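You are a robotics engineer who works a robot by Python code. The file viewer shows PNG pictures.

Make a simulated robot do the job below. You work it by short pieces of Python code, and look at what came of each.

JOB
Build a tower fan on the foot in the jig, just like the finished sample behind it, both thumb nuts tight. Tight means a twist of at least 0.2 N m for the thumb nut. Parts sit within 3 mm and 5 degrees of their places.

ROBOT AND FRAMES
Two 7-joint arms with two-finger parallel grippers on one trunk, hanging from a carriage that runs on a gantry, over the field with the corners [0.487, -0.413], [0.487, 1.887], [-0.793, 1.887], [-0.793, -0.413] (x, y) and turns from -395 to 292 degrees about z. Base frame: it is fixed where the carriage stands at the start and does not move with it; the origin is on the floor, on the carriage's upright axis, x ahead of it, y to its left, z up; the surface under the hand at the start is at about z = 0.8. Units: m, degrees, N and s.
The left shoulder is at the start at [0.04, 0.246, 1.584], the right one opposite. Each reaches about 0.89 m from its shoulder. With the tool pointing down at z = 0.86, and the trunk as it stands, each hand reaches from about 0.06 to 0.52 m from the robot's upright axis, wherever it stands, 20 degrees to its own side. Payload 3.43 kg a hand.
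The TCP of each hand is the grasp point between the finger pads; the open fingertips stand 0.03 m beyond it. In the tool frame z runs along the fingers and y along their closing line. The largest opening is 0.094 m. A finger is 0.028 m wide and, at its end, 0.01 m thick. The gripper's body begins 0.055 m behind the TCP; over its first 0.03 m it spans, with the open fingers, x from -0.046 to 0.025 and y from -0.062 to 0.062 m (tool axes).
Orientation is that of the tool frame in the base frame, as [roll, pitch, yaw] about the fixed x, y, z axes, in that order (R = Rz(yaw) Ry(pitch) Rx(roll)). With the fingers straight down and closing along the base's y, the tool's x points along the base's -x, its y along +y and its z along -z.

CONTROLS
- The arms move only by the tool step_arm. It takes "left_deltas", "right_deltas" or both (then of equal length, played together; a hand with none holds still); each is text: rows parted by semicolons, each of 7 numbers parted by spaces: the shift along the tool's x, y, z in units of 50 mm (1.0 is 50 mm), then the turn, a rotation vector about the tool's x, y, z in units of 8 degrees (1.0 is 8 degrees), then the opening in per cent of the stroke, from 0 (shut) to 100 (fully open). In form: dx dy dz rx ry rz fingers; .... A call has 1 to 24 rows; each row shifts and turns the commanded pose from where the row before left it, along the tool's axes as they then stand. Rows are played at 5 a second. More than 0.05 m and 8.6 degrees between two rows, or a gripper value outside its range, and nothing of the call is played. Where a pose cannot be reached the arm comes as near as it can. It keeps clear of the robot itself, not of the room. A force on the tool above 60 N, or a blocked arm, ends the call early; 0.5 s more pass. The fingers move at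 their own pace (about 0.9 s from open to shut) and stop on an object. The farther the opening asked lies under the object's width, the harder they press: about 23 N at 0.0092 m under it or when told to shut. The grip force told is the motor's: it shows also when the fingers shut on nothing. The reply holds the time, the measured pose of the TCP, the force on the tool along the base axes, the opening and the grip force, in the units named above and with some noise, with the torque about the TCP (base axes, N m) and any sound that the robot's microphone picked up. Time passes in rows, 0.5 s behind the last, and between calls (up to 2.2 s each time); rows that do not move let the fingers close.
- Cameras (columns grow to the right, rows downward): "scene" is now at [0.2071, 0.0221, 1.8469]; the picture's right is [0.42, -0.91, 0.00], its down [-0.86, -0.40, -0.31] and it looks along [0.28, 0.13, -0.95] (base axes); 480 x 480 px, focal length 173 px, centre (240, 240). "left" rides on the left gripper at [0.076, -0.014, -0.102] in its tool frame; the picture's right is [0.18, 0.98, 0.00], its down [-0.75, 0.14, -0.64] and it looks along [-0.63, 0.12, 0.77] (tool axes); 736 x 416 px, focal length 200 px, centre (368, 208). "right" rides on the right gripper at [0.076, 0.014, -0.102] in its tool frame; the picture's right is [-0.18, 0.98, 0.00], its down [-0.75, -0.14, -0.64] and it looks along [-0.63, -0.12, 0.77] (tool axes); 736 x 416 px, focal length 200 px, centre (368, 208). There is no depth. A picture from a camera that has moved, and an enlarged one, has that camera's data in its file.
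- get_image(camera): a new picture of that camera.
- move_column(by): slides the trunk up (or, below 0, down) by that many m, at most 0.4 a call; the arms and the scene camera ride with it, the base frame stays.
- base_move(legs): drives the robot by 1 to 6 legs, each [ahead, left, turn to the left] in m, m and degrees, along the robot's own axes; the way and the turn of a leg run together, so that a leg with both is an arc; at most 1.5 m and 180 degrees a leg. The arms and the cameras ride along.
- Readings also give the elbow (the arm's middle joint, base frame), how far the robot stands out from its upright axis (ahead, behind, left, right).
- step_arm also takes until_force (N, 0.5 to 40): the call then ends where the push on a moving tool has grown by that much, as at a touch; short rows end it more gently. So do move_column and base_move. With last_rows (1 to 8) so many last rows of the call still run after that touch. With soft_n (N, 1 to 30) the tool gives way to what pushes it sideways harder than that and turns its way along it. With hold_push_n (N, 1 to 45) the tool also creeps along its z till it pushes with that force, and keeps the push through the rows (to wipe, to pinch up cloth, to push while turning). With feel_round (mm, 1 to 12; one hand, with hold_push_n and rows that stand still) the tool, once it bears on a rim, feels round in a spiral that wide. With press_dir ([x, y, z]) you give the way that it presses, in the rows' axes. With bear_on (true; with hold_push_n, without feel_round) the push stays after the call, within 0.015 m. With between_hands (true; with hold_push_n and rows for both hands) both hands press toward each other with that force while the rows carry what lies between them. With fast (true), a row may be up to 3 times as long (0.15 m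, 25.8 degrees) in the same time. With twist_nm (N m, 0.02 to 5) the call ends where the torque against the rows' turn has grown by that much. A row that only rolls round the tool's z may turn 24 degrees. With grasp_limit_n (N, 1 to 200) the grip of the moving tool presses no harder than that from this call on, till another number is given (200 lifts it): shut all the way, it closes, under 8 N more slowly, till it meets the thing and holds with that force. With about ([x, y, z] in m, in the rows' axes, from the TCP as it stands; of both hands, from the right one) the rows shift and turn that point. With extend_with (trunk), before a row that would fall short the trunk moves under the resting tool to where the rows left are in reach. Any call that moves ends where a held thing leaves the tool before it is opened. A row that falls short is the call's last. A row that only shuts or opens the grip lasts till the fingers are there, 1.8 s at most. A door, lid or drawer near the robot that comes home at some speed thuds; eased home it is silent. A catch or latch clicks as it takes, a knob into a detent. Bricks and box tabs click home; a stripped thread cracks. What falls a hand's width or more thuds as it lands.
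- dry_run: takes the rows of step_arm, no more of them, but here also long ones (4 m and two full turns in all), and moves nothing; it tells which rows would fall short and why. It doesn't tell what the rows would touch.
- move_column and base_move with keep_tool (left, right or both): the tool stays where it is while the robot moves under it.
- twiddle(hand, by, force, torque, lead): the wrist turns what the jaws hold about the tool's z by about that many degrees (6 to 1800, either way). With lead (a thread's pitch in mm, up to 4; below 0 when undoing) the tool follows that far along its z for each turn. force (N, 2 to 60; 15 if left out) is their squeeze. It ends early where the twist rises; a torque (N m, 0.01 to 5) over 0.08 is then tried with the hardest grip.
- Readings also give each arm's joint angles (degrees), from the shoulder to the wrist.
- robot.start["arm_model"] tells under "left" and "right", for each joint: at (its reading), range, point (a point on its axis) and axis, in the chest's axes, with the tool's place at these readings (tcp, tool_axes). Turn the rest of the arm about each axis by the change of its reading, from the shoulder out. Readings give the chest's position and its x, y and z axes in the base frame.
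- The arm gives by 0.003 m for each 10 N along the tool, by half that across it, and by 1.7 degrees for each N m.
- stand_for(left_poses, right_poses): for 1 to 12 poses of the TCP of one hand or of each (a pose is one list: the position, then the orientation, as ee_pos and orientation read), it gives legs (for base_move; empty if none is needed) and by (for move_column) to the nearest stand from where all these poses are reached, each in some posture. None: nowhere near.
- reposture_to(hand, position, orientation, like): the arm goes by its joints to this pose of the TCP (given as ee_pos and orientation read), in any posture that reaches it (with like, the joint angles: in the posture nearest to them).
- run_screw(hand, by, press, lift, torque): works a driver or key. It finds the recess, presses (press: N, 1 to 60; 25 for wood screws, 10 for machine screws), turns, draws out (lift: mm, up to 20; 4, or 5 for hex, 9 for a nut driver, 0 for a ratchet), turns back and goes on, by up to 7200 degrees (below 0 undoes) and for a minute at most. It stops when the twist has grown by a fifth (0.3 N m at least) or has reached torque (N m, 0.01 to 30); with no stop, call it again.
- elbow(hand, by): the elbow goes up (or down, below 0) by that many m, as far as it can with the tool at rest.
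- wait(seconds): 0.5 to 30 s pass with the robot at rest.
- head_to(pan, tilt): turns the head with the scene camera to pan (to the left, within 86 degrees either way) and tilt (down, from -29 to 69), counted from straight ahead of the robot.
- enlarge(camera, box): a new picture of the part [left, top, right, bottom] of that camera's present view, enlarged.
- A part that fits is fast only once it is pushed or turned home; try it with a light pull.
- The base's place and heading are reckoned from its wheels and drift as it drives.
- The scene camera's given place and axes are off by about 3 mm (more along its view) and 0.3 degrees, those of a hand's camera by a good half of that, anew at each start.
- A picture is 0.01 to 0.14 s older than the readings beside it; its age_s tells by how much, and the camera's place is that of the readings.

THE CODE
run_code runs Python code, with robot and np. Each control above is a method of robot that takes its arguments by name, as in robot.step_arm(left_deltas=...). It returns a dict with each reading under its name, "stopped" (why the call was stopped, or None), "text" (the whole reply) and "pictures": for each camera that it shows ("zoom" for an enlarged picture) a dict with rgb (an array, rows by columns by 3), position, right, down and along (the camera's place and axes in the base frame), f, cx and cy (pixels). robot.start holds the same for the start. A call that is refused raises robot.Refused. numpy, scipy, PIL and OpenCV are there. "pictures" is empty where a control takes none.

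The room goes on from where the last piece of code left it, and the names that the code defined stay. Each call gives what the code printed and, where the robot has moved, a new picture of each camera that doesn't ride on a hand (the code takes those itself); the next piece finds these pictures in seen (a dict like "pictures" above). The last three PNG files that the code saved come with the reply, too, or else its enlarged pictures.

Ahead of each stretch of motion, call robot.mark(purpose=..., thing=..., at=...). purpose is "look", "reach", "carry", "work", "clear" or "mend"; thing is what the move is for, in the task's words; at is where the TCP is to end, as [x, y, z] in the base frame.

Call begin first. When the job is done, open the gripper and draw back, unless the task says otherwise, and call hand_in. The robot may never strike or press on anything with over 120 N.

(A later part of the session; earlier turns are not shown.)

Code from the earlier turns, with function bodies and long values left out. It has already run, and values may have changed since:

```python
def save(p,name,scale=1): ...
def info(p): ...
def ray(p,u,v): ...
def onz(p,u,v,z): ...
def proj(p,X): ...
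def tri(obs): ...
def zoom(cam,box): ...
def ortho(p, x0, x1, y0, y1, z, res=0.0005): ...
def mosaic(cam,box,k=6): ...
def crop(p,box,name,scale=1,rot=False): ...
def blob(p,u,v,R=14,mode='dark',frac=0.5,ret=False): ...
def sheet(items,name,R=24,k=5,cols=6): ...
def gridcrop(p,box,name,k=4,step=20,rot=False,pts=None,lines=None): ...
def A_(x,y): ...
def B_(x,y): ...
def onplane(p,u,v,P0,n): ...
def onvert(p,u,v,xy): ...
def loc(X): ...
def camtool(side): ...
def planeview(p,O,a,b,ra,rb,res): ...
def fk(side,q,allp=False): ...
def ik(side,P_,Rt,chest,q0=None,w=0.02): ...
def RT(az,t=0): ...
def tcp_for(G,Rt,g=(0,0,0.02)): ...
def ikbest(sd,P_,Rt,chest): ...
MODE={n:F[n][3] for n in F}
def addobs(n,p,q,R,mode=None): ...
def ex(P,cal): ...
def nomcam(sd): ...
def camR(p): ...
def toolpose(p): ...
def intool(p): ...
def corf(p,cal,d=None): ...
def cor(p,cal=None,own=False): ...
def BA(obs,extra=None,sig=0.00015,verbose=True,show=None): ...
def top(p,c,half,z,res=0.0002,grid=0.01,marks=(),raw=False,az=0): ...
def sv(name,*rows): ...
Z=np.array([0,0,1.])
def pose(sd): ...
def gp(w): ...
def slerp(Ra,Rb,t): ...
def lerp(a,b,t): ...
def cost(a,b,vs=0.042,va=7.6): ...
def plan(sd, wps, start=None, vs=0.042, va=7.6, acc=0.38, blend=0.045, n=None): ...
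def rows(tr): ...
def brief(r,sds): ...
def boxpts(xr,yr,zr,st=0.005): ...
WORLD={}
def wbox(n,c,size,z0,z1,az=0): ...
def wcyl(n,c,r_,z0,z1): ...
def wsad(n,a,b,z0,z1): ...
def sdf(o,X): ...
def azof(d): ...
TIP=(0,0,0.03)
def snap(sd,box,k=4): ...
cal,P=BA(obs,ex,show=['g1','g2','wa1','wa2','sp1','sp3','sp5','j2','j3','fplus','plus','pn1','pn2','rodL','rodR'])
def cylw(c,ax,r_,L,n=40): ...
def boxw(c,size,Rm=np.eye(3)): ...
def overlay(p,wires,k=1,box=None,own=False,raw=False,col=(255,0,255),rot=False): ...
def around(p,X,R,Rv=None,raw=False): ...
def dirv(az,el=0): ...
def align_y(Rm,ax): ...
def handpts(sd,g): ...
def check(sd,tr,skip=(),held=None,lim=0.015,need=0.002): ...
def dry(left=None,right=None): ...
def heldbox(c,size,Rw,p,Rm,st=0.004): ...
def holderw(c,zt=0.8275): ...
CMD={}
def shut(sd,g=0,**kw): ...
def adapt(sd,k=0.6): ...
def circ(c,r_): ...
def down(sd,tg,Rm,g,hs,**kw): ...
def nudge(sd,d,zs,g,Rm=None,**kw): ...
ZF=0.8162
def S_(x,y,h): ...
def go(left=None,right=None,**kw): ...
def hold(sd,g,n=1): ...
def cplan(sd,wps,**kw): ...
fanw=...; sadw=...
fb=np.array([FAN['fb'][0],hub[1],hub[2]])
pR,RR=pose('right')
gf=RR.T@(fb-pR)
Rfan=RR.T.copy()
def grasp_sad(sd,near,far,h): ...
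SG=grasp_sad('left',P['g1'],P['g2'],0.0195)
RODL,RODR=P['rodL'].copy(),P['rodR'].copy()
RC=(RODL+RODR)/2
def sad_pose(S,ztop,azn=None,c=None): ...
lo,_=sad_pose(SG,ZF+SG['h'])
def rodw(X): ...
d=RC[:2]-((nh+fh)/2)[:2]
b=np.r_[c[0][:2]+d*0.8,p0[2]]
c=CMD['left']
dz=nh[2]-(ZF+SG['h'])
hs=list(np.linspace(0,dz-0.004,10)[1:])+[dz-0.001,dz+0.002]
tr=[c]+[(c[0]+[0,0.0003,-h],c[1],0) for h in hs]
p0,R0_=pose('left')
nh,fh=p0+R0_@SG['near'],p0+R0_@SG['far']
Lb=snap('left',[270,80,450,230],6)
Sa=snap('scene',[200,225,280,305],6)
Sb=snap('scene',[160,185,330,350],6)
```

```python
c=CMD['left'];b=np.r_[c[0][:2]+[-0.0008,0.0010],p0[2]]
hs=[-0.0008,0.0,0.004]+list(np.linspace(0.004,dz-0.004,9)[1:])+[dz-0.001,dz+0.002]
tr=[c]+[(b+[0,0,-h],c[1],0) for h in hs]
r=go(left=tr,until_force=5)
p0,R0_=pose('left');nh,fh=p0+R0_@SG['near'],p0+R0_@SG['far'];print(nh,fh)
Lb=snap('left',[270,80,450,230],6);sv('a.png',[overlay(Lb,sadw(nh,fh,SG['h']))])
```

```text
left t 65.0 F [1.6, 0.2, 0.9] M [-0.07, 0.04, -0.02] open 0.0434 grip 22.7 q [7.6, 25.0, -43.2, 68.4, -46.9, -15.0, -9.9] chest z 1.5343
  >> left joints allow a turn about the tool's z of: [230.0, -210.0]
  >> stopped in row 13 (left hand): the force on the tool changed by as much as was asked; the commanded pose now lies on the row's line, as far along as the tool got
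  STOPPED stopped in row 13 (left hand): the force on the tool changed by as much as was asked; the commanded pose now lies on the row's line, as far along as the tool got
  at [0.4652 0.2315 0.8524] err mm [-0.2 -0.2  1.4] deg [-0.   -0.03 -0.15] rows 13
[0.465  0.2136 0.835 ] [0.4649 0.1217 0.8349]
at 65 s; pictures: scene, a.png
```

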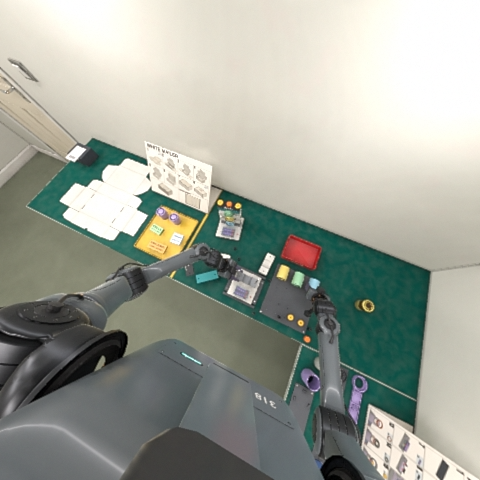

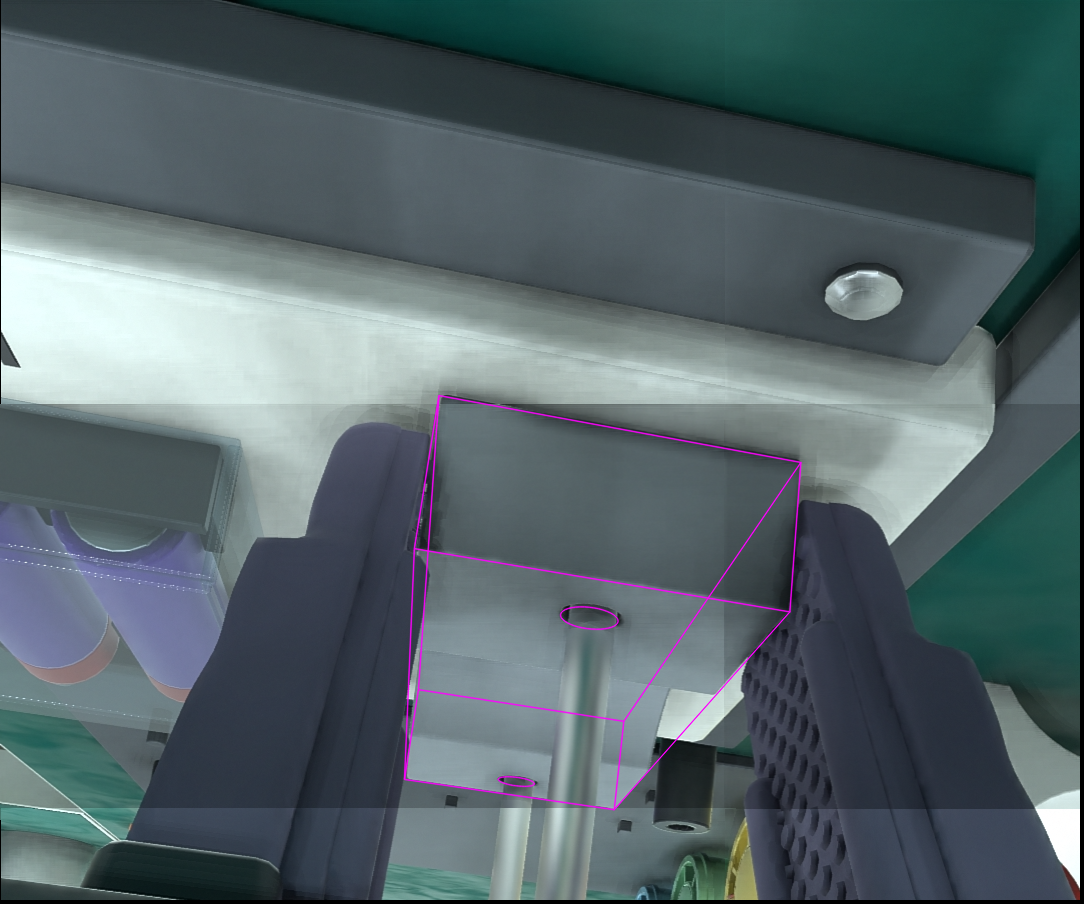

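```python
CMD['left']=(0.5*(CMD['left'][0]+p0),CMD['left'][1],0)
robot.mark(purpose='clear',thing='grey saddle',at=CMD['left'][0].round(3).tolist())
r=go(left=hold('left',gp(0.056)))
wbox('tower',RC,(.044,.116),.8,.8358)
del WORLD['fb']
def sp_pose(X,az,t=36,depth=0.0135):
    Rm=RT(az,t);return tcp_for(np.array(X)-[0,0,depth],Rm,TIP),Rm
pl,Rl,_=CMD['left']
tgL,RsL=sp_pose(P['sp2'],92)
trL=cplan('left',[(pl+[0,0.032,0.04],Rl,None,0.025),(tgL+[-0.012,0.02,0.065],RsL,gp(0.034),0.03),(tgL+[0,0,0.03],RsL,gp(0.030),0.015),(tgL,RsL,gp(0.030))],vs=0.03)
FC=[np.r_[RC[:2],0.8482+0.0603*i] for i in range(3)]
def fanpts(c,p,Rm): 
    t=np.linspace(0,2*np.pi,36);X=np.array([[x,.0255*np.cos(a),.0255*np.sin(a)] for x in np.linspace(-.0333,.0333,14) for a in t])+c;return (X-p)@Rm
heldf=fanpts(fb,pR,RR);Rp=Rfan.T
hov=tcp_for(FC[0]+[0,0,0.016],Rp,gf);pr,Rr,_=CMD['right']
trR=cplan('right',[(pr+[-0.005,0,0.06],Rr,0,0.04),(hov+[-0.085,-0.10,0.04],Rp,0,0.06),(hov+[-0.085,0,0.025],Rp,0,0.035),(hov+[0,0,0.012],Rp,0,0.012),(hov,Rp,0)])
print(check('left',trL,skip=[('finger','tower')]),check('right',trR,held=heldf),dry(trL,trR))
```

```text
left t 65.7 F [0.3, -0.3, 0.0] M [0.03, -0.01, 0.0] open 0.0567 grip 0.0 q [7.6, 25.0, -43.2, 68.4, -46.9, -15.0, -9.9] chest z 1.5343
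  >> left_mean force: [-0.03, -0.58, -0.06]
  >> right_mean force: [0.02, 0.2, 0.03]
  >> left joints allow a turn about the tool's z of: [230.0, -210.0]
  at [0.4652 0.2315 0.8524] err mm [-0.1 -0.1  0. ] deg [-0.   -0.03 -0.15] rows 1
left 9 rows; near: finger-foot 4mm@0, finger-table 4mm@9, finger-jig 7mm@9, finger-sp2 8mm@8, finger-cellA 9mm@0, body-rodL 10mm@0, finger-wB 13mm@9, finger-holder 15mm@0, finger-sp1 15mm@9
right 16 rows; near: held-tower 3mm@16, finger-rodR 6mm@16, finger-rodL 7mm@16, held-fg 12mm@4, held-cellA 14mm@14
every row is in reach
True True True
at 66 s; pictures: scene
```

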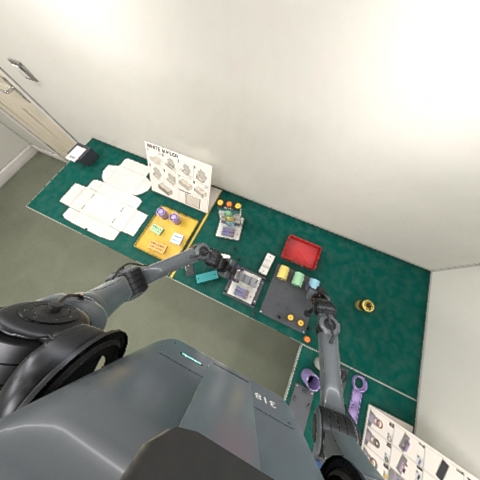

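```python
robot.mark(purpose='carry',thing='blue fan to the grey saddle (right hand); left hand reaches for a spacer',at=hov.round(3).tolist())
r=go(left=trL,right=trR)
Rb=snap('right',[240,70,500,240],5);Lb=snap('left',[290,120,450,230],6);Sa=snap('scene',[200,225,280,305],6)
pR,RR=pose('right');fc=pR+RR@gf;print(fc,RR@Rfan[:,0])
def rodfull(X,z0=ZF): return [np.array([[X[0]+a,X[1]+b,z0],[X[0]+a,X[1]+b,1.026]]) for a,b in ((0,0),)]
SADG=sadw(np.r_[RODL[:2],.8357],np.r_[RODR[:2],.8357],.0195)
sv('a.png',[overlay(Rb,fanw(fc,RR@Rfan[:,0])+SADG+rodfull(RODL)+rodfull(RODR))])
def spw(X,ax=Z): return cylw(np.array(X)-np.array(ax)*.01275,ax,.007,.0255)+cylw(X,ax,.0039,0)[:1]
sv('b.png',[overlay(Lb,spw(P['sp2']))]);sv('c.png',[overlay(Sa,fanw(fc)+SADG,2)])
```

```text
left t 69.4 F [-0.3, 0.1, 0.1] M [0.02, 0.0, 0.01] open 0.0303 grip 0.0 q [22.9, 19.1, -44.9, 41.4, -51.1, -4.1, -16.7] chest z 1.5344
right t 69.4 F [-0.4, -1.0, -0.5] M [-0.04, -0.04, 0.02] open 0.0496 grip 22.9 q [-14.5, -7.4, -47.5, 75.1, 44.5, -36.5, 4.3] chest z 1.5344
  >> left joints allow a turn about the tool's z of: [230.0, -260.0]
  >> right joints allow a turn about the tool's z of: [0.0, -360.0]
  at [0.5532 0.2728 0.8367] err mm [ 0.7 -1.6  0.3] deg [-0.19 -0.15  0.2 ] rows 16
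  at [0.4434 0.166  0.8904] err mm [-1.5 -1.2  0.5] deg [0.04 0.03 0.32] rows 16
[0.4649 0.1663 0.8647] [ 1.      0.0056 -0.0005]
at 69 s; pictures: scene, a.png, b.png, c.png
```

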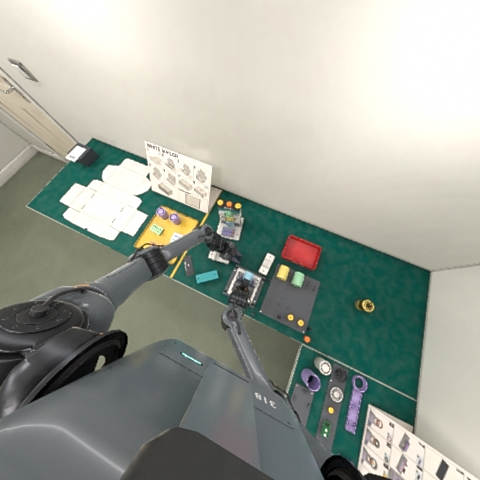

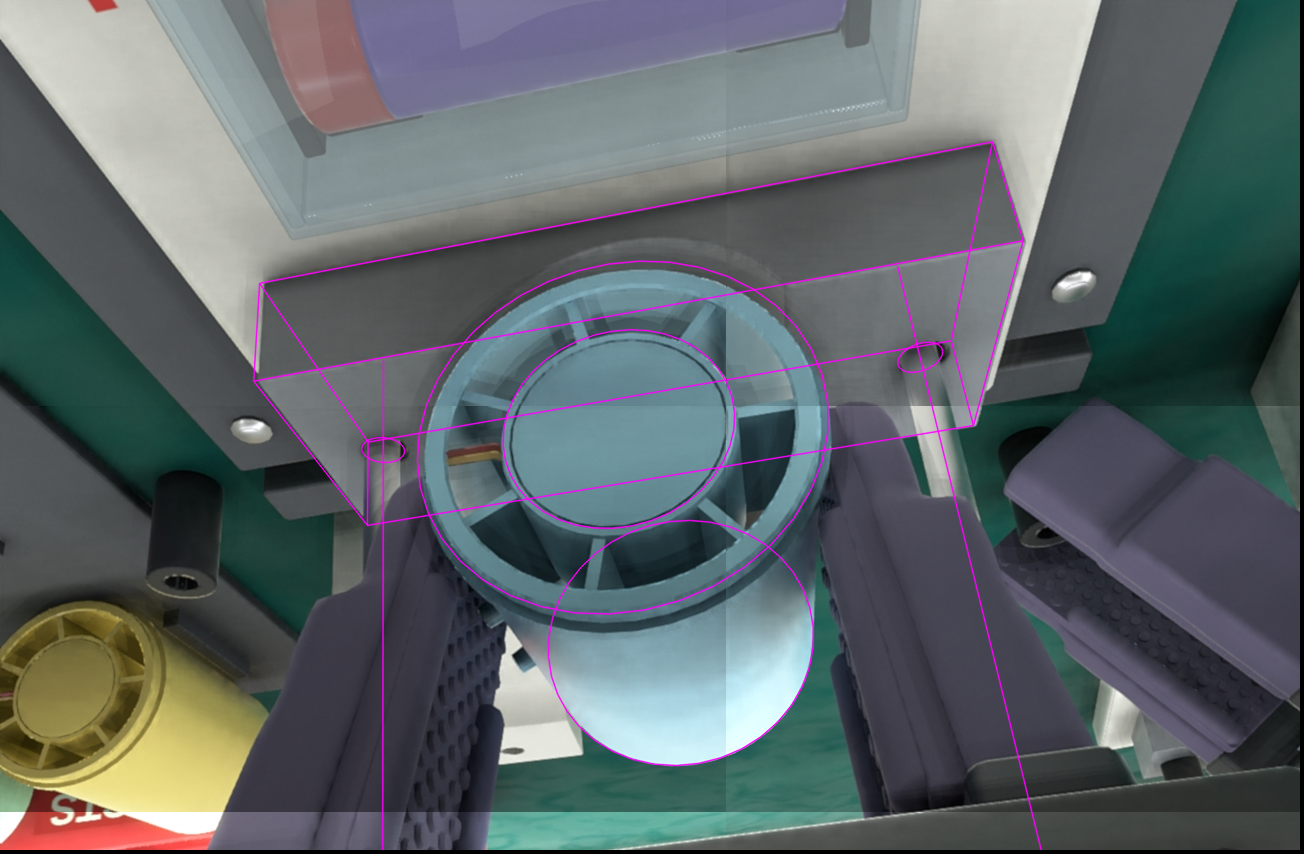

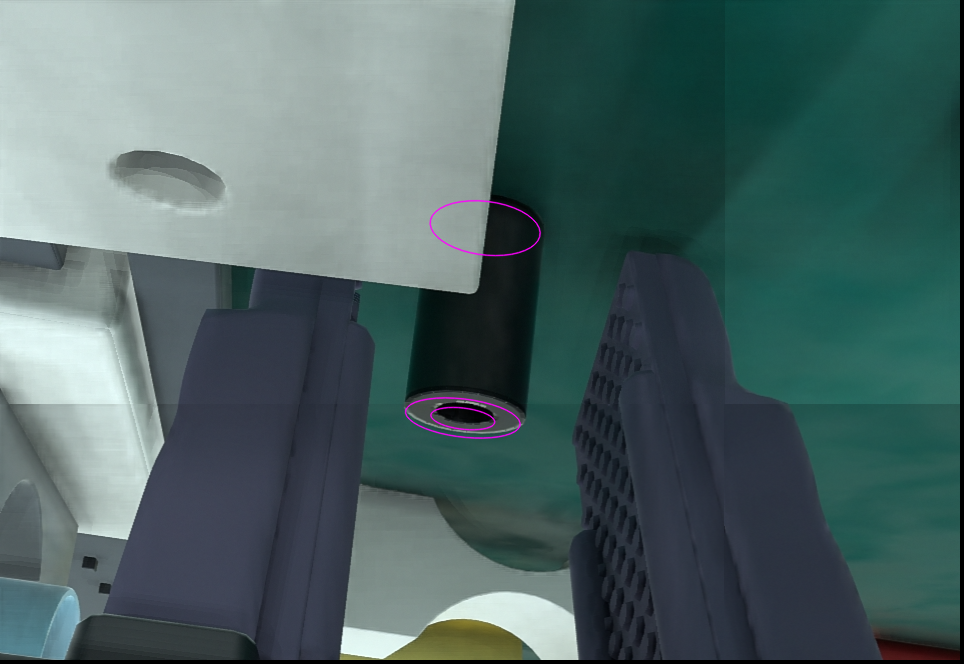

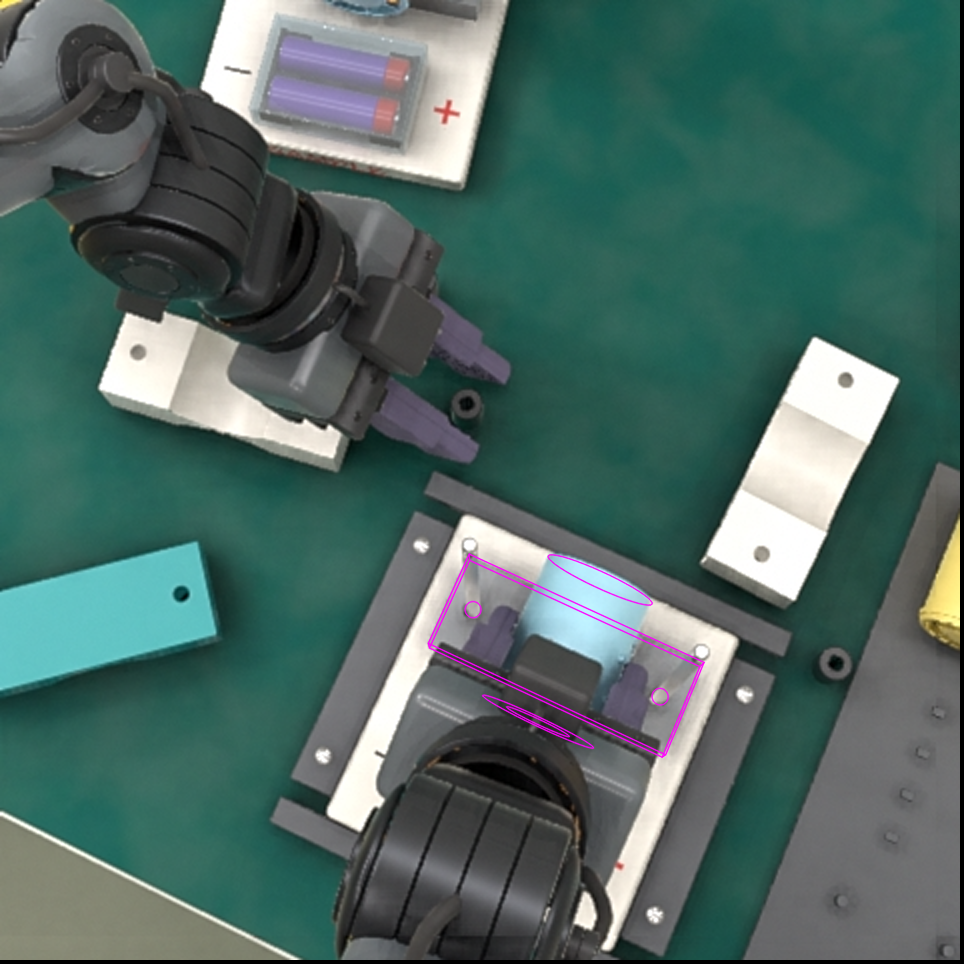

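```python
c=CMD['right'];d=FC[0]-fc;b=c[0]+np.r_[d[:2]*0.75,0];b[2]=pR[2]+d[2]
trR=[c]+[(b+[0,0,h],c[1],0) for h in (.012,.007,.003,0,-.003)]
robot.mark(purpose='carry',thing='blue fan into the grey saddle',at=b.round(3).tolist())
r=go(left=hold('left',0,5),right=trR,until_force=4)
Rb=snap('right',[240,70,500,240],5);Lb=snap('left',[290,120,450,230],6)
pR,RR=pose('right');fc=pR+RR@gf;print(fc,RR@Rfan[:,0])
sv('a.png',[overlay(Rb,fanw(fc,RR@Rfan[:,0])+SADG)]);sv('b.png',[overlay(Lb,spw(P['sp2']))])
```

```text
left t 71.1 F [0.0, -0.2, -0.6] M [0.02, 0.02, -0.02] open 0.0131 grip 23.1 q [23.0, 19.1, -44.9, 41.4, -51.1, -4.1, -16.7] chest z 1.5343
right t 71.1 F [0.0, -1.0, 0.8] M [-0.01, -0.04, 0.04] open 0.0496 grip 23.0 q [-13.4, -8.5, -46.4, 70.7, 42.2, -34.1, 6.6] chest z 1.5343
  >> left joints allow a turn about the tool's z of: [230.0, -260.0]
  >> right joints allow a turn about the tool's z of: [0.0, -360.0]
  >> stopped in row 5 (right hand): the force on the tool changed by as much as was asked; the commanded pose now lies on the row's line, as far along as the tool got
  STOPPED stopped in row 5 (right hand): the force on the tool changed by as much as was asked; the commanded pose now lies on the row's line, as far along as the tool got
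  at [0.5534 0.2728 0.8367] err mm [ 0.6 -1.   0.2] deg [-0.12 -0.1   0.13] rows 5
  at [0.4451 0.169  0.8734] err mm [-0.4  1.5  2.5] deg [-0.06  0.07  0.37] rows 5
[0.4666 0.1693 0.8477] [ 1.      0.0084 -0.0014]
at 71 s; pictures: scene, a.png, b.png
```

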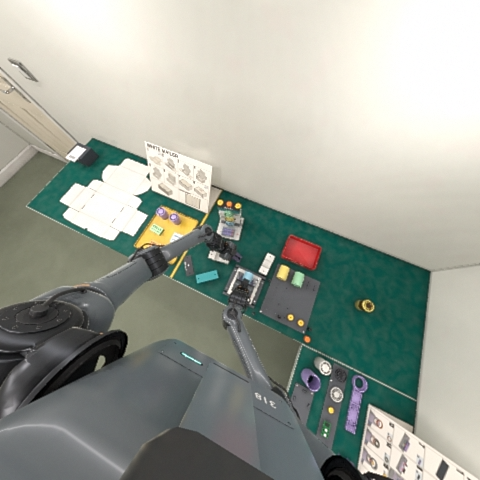

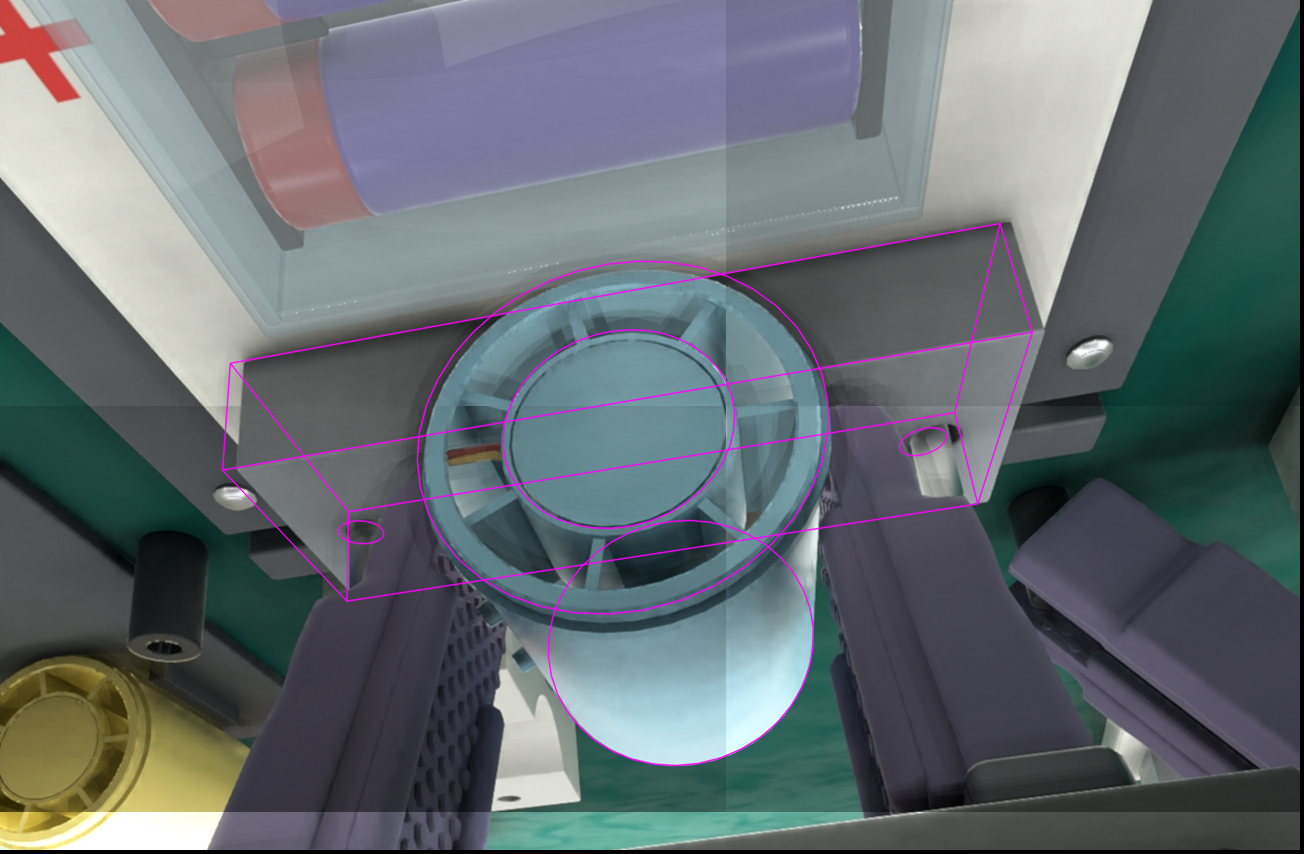

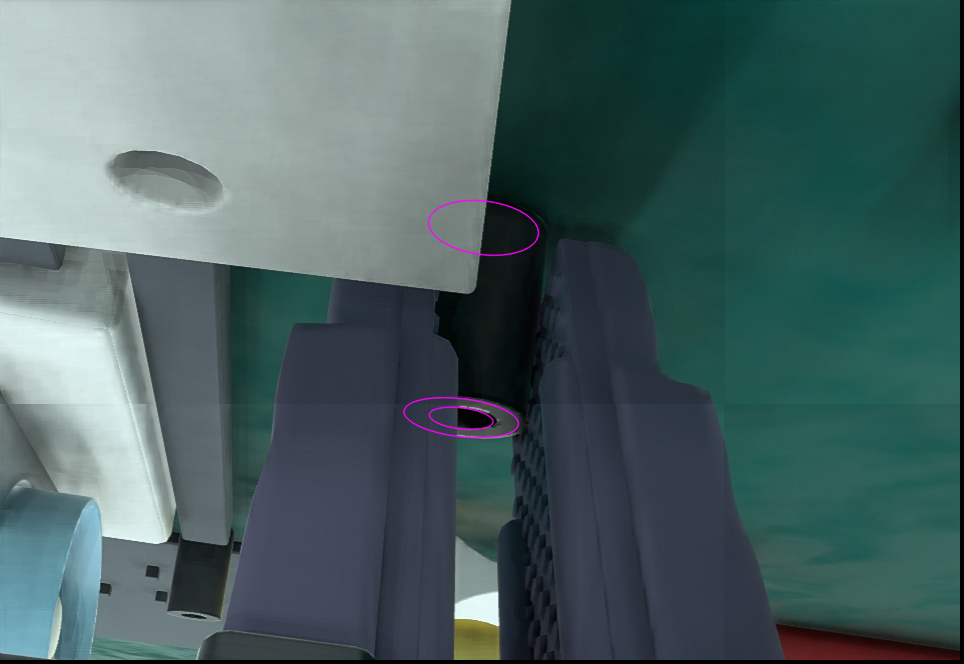

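```python
def grasp_sp(sd,X):
    p,Rm=pose(sd);g=Rm.T@(np.array(X)-p);g[1]=0;ax=Rm.T@Z;ax[1]=0;ax/=np.linalg.norm(ax)
    return {'top':g,'ax':ax,'t':np.degrees(np.arctan2(-ax[0],-ax[2])),'pts':np.vstack(cylw(g-ax*.01275,ax,.007,.0255,16))}
def sp_at(S,xy,ztop,az):
    Rm=RT(az,S['t']);return np.r_[xy[:2],ztop]-Rm@S['top'],Rm
SL=grasp_sp('left',P['sp2']+[0,0,0.0002]);print(SL['top'],SL['t']);del WORLD['sp2']
CMD['right']=(0.5*(CMD['right'][0]+pR),CMD['right'][1],0)
robot.mark(purpose='clear',thing='blue fan',at=CMD['right'][0].round(3).tolist())
r=go(right=hold('right',gp(0.058)))
wbox('fan0',RC,(.067,.051),.82,.874)
hovL,RhL=sp_at(SL,RODL,1.026+.005+.0255,90);pl,Rl,_=CMD['left']
trL=cplan('left',[(pl+[0,0,0.07],Rl,0,0.04),(hovL+[0.03,0.02,0.03],RhL,0,0.04),(hovL+[0,0,0.014],RhL,0,0.012),(hovL,RhL,0)],vs=0.03,n=16)
tgR,RsR=sp_pose(P['sp5'],268);pr,Rr,_=CMD['right']
trR=cplan('right',[(pr+[-0.045,0,0.04],Rr,None,0.025),((0.355,0.05,0.925),slerp(Rr,RsR,0.5),gp(0.04)),(tgR+[0,0,0.05],RsR,gp(0.03),0.03),(tgR,RsR,gp(0.03))])
print(check('left',trL,held=SL['pts']),check('right',trR,skip=[('finger','tower')]),dry(trL,trR))
```

```text
[-0.0065  0.      0.0182] 36.19454243373447
right t 71.8 F [0.6, -0.1, -0.2] M [0.0, 0.01, 0.03] open 0.0576 grip 0.0 q [-13.4, -8.5, -46.4, 70.6, 42.2, -34.1, 6.6] chest z 1.5344
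  >> left_mean force: [0.07, -0.39, 0.13]
  >> right_mean force: [-0.3, -0.04, 0.02]
  >> right joints allow a turn about the tool's z of: [0.0, -360.0]
  at [0.4449 0.169  0.8734] err mm [-0.3  0.7 -0. ] deg [-0.06  0.08  0.37] rows 1
left 16 rows; near: finger-table 4mm@0, held-rodL 6mm@16, held-table 9mm@1, finger-rodL 12mm@16, finger-wB 14mm@0
right 16 rows; near: finger-fan0 2mm@0, finger-rodL 3mm@0, finger-plate 4mm@16, finger-rodR 5mm@0, finger-sp5 7mm@15, finger-table 8mm@16
every row is in reach
True True True
at 72 s; pictures: scene
```

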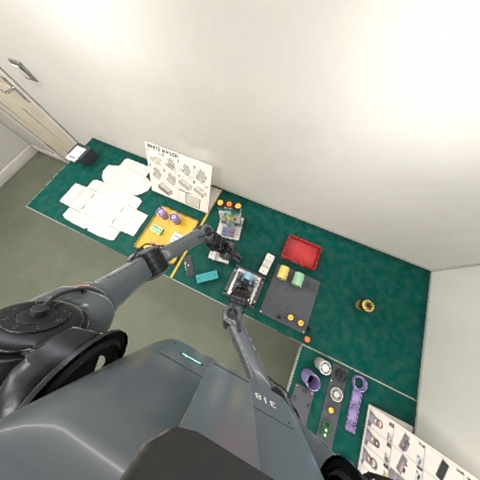

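```python
robot.mark(purpose='carry',thing='spacer to the left rod (left hand); right hand reaches for a spacer',at=hovL.round(3).tolist())
r=go(left=trL,right=trR)
def look_sp(sd,S,rod,name='a.png'):
    global Hs,Sa
    p,Rm=pose(sd);X=p+Rm@S['top'];ax=Rm@S['ax'];print('spacer top',X,'axis',ax,'off mm',np.round((X-ax*.0255-rod)[:2]*1000,2))
    Hs=snap(sd,[300,70,440,220],6);Sa=snap('scene',[200,225,280,305],6)
    sv(name,[overlay(Hs,spw(X,ax)+rodw(rod)),top(Sa,rod,0.012,X[2],res=0.00004,grid=0.002,marks=[(*X[:2],.007),(*X[:2],.0039)])]);return X
X=look_sp('left',SL,RODL)
Rb=snap('right',[290,120,450,230],6);sv('b.png',[overlay(Rb,spw(P['sp5']))])
sv('c.png',[overlay(Sa,fanw(np.r_[RC[:2],.8477])+SADG,4,(170,200,410,420))])
```

```text
left t 75.4 F [0.3, 0.5, 0.3] M [0.02, 0.02, 0.0] open 0.0131 grip 22.6 q [8.9, 40.0, -36.5, 112.8, -67.6, -23.5, 28.7] chest z 1.5338
right t 75.4 F [0.7, -0.3, -0.3] M [-0.02, 0.03, 0.01] open 0.0304 grip 0.0 q [-4.1, 41.7, -47.0, 77.3, -37.8, -2.1, -9.7] chest z 1.5338
  >> left joints allow a turn about the tool's z of: [210.0, -150.0]
  >> right joints allow a turn about the tool's z of: [240.0, -210.0]
  at [0.4663 0.2293 1.0673] err mm [-0.1 -0.  -0.1] deg [-0.08 -0.09  0.3 ] rows 16
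  at [ 0.3651 -0.0765  0.8391] err mm [ 2.2 -0.7 -1.6] deg [0.13 0.26 0.27] rows 16
spacer top [0.4664 0.2132 1.0564] axis [-0.0016  0.0014  1.    ] off mm [ 0.06 -0.09]
at 75 s; pictures: scene, a.png, b.png, c.png
```

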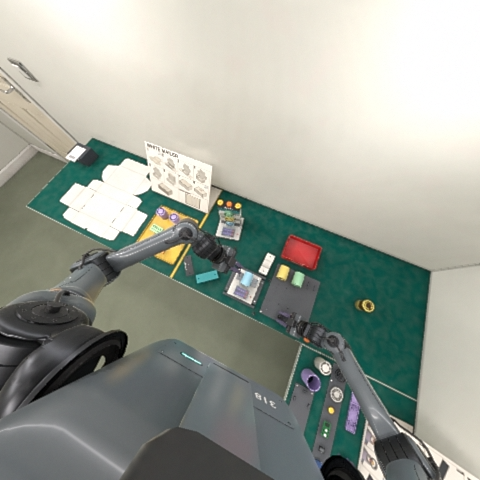

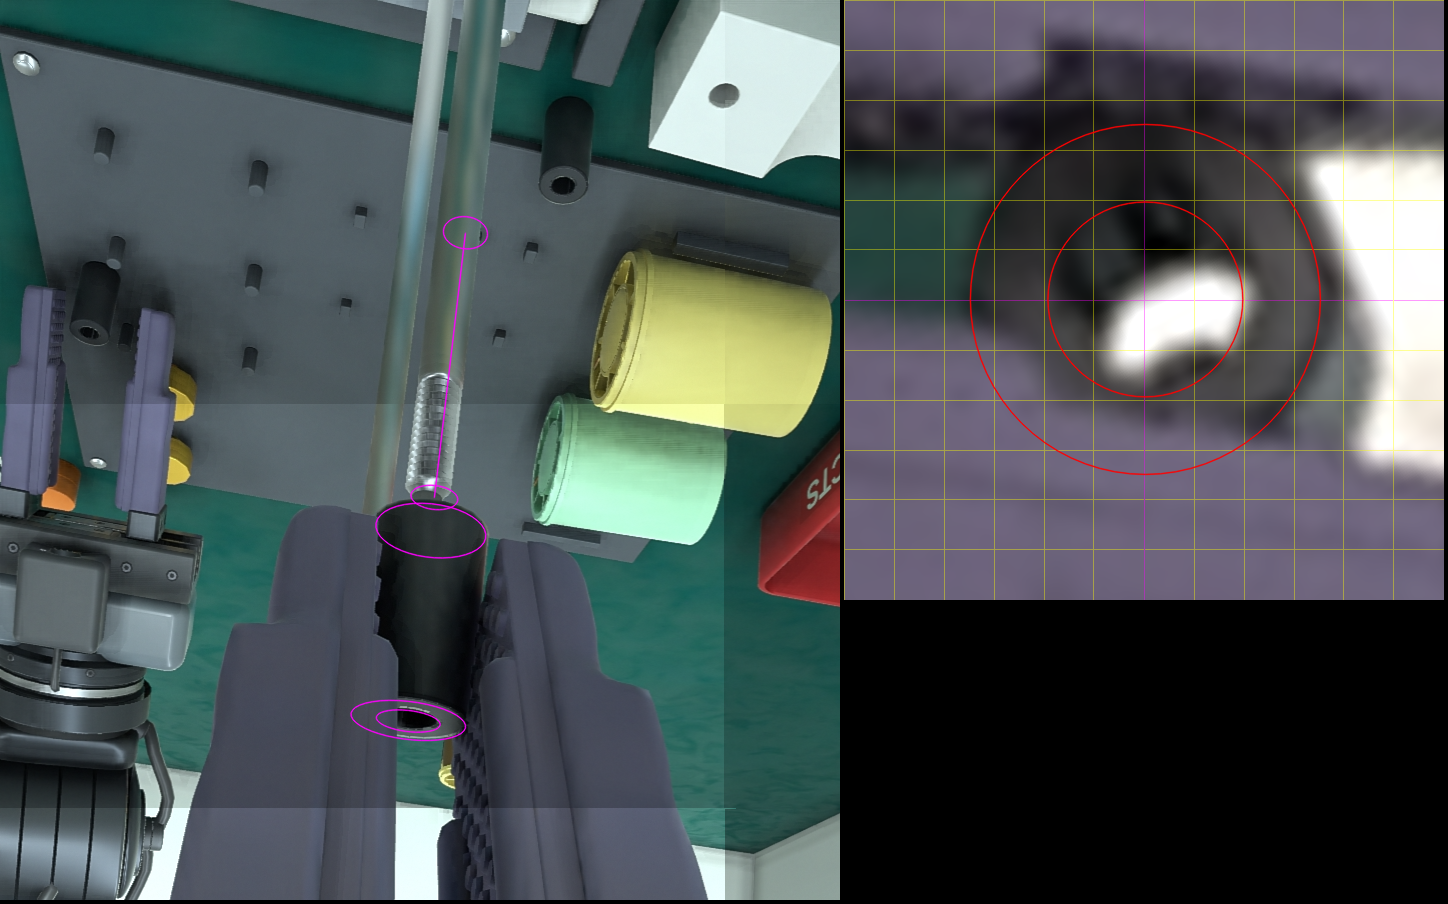

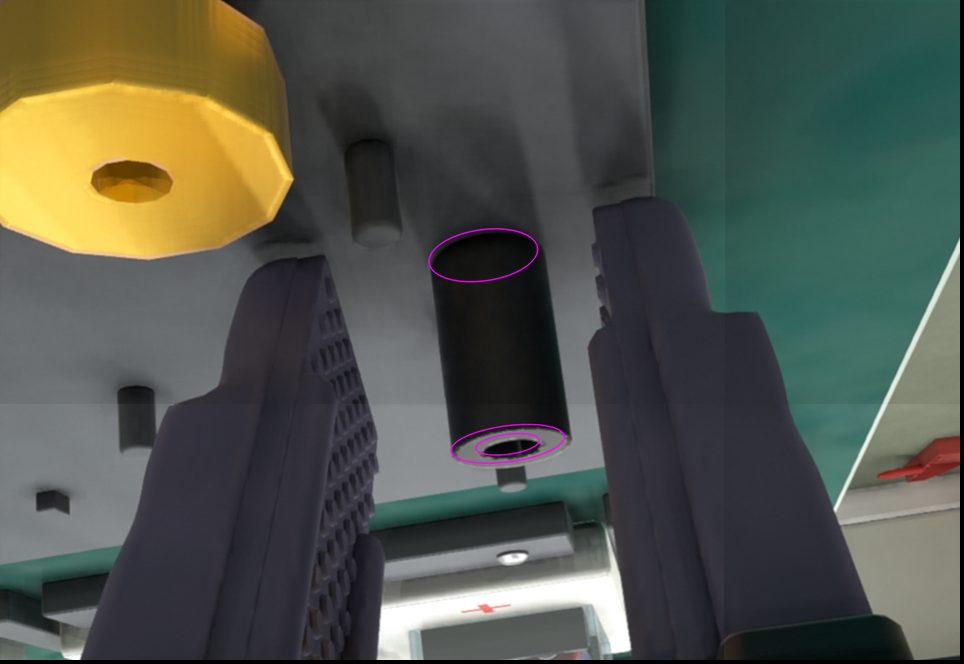

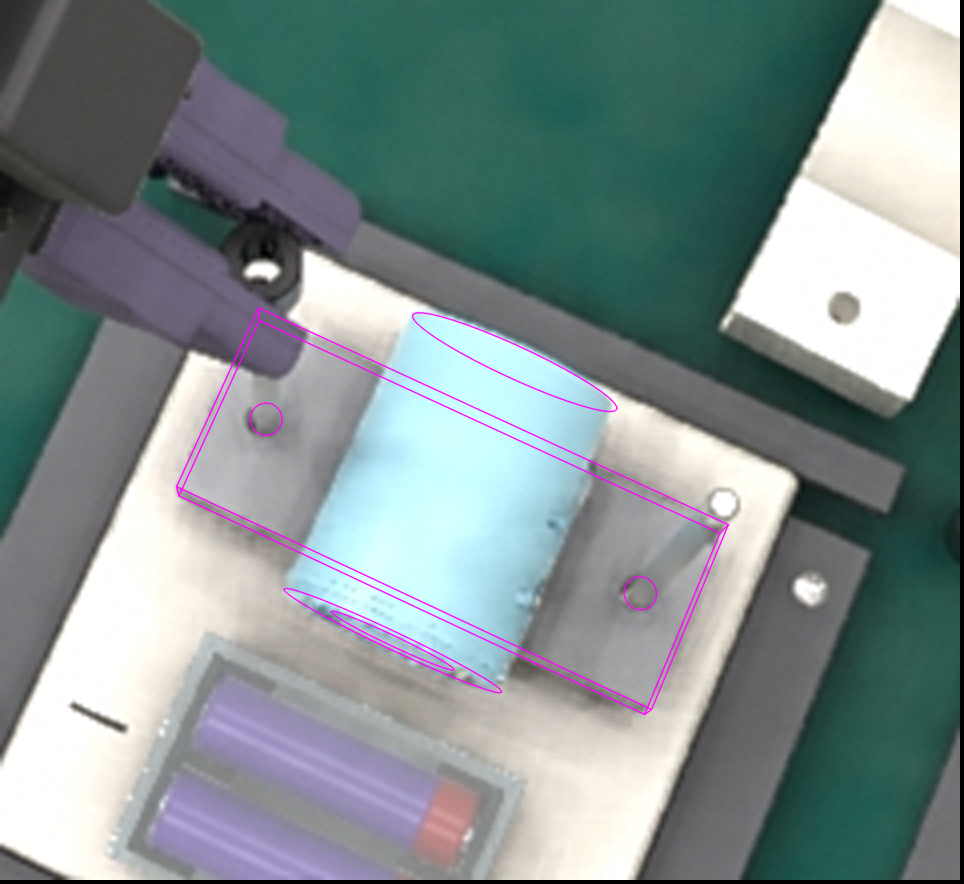

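```python
def slide(sd,d,dz,g=0,first=(.003,.007)):
    c=CMD[sd];p,_=pose(sd);b=np.r_[c[0][:2]+np.array(d),p[2]]
    hs=list(first)+list(np.linspace(first[-1],dz-0.004,int(dz/0.025)+2)[1:])+[dz-0.001,dz+0.002]
    return [c]+[(b+[0,0,-h],c[1],g) for h in hs]
LV=[0.8357,0.8357+0.0603,0.8357+0.1206]
trL=slide('left',(-0.0005,0),X[2]-(LV[0]+.0255))
c=CMD['right'];b=c[0]+[-0.002,0.0003,0.001];trR=[c,(b,c[1],c[2]),(b,c[1],c[2]),(b,c[1],0)]
robot.mark(purpose='carry',thing='spacer down the left rod',at=trL[-1][0].round(3).tolist())
r=go(left=trL,right=trR,until_force=5)
X=look_sp('left',SL,RODL)
Rb=snap('right',[290,120,450,230],6);sv('b.png',[overlay(Rb,spw(P['sp5']))])
```

```text
left t 77.2 F [0.5, -0.1, 0.9] M [0.01, 0.0, -0.01] open 0.0131 grip 23.0 q [8.0, 39.2, -37.4, 109.7, -65.0, -23.5, 24.8] chest z 1.5348
right t 77.2 F [-0.2, -0.9, 0.0] M [0.05, 0.01, 0.0] open 0.0137 grip 23.1 q [-4.6, 42.0, -46.9, 78.1, -37.5, -2.4, -9.4] chest z 1.5348
  >> left joints allow a turn about the tool's z of: [210.0, -150.0]
  >> right joints allow a turn about the tool's z of: [240.0, -210.0]
  >> stopped in row 3 (left hand): the force on the tool changed by as much as was asked; the commanded pose now lies on the row's line, as far along as the tool got
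  STOPPED stopped in row 3 (left hand): the force on the tool changed by as much as was asked; the commanded pose now lies on the row's line, as far along as the tool got
  at [0.4652 0.2294 1.0468] err mm [ -0.6   0.1 176.8] deg [-0.03 -0.03  0.18] rows 12
  at [ 0.3612 -0.077   0.8392] err mm [-0.5 -1.3 -1.9] deg [0.04 0.26 0.09] rows 12
spacer top [0.4653 0.2133 1.0359] axis [-0.001   0.0011  1.    ] off mm [-1.01  0.03]
at 77 s; pictures: scene, a.png, b.png
```

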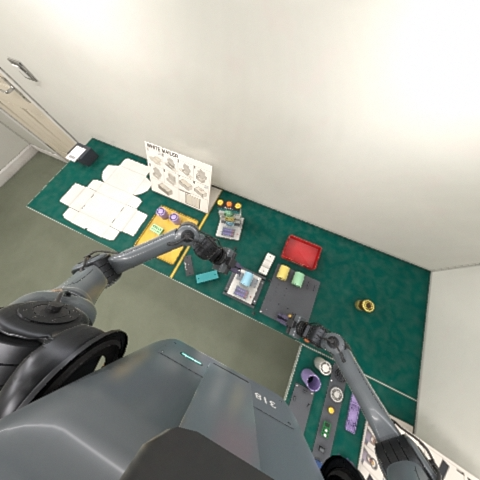

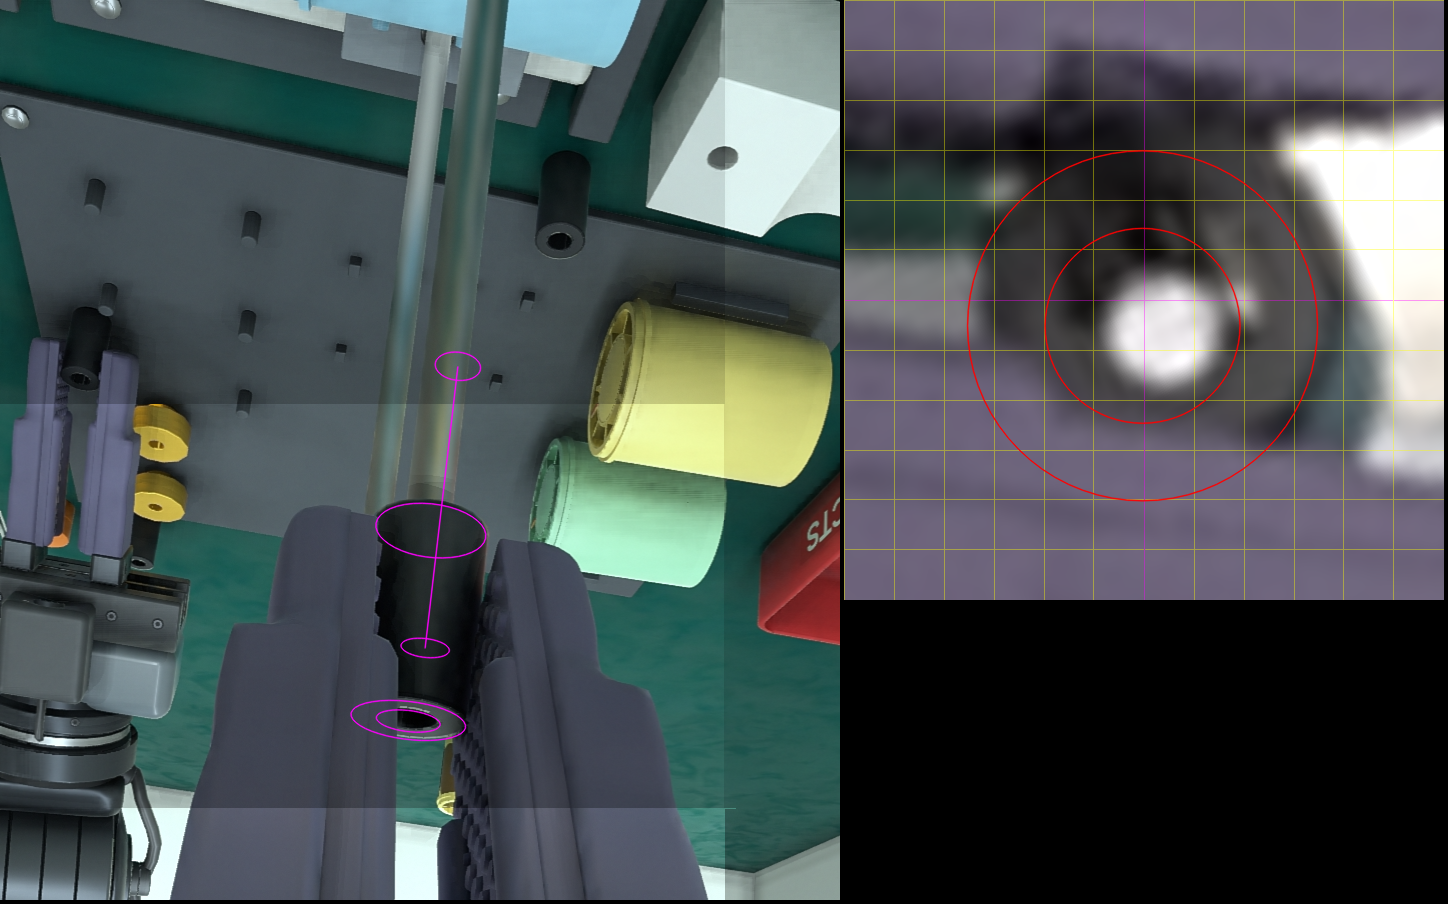

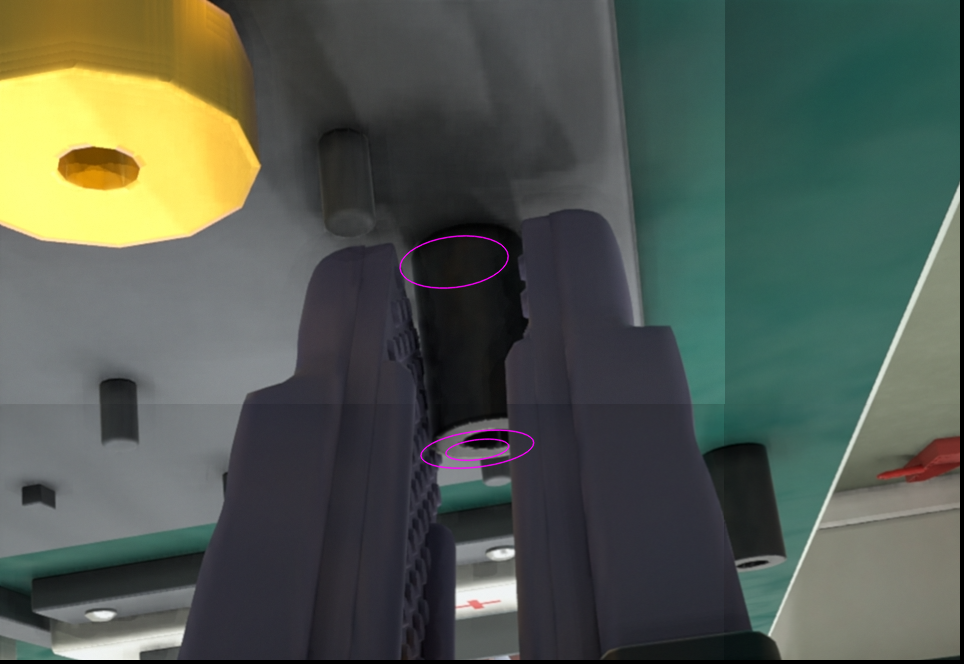

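```python
def ease(sd,d,dz,g=0,over=1.7):
    c=CMD[sd];p,_=pose(sd);d=np.r_[d,0];b=np.r_[c[0][:2],p[2]]
    tr=[c]+[(b+d*k+[0,0,-h],c[1],g) for k,h in ((0.6,.0003),(1.2,.0006),(over,.0009),(over,.0012),(1.3,.003),(1.1,.007))]
    hs=list(np.linspace(.007,dz-0.004,int(dz/0.025)+2)[1:])+[dz-0.001,dz+0.002]
    return tr+[(b+d*1.1+[0,0,-h],c[1],g) for h in hs]
trL=ease('left',(0.0004,0.0005),X[2]-(LV[0]+.0255))
r=go(left=trL,until_force=7)
X=look_sp('left',SL,RODL)
```

```text
left t 79.0 F [-1.0, 0.9, 0.6] M [0.01, 0.02, 0.02] open 0.0131 grip 23.3 q [8.0, 39.3, -37.3, 109.6, -65.0, -23.4, 24.8] chest z 1.5348
  >> left joints allow a turn about the tool's z of: [210.0, -150.0]
  >> stopped in row 7 (left hand): the force on the tool changed by as much as was asked; the commanded pose now lies on the row's line, as far along as the tool got
  STOPPED stopped in row 7 (left hand): the force on the tool changed by as much as was asked; the commanded pose now lies on the row's line, as far along as the tool got
  at [0.4654 0.2292 1.0478] err mm [ -0.8  -0.6 177.8] deg [-0.04 -0.04  0.32] rows 15
spacer top [0.4656 0.2132 1.037 ] axis [-0.0013  0.0013  1.    ] off mm [-0.75 -0.15]
at 79 s; pictures: scene, a.png
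```

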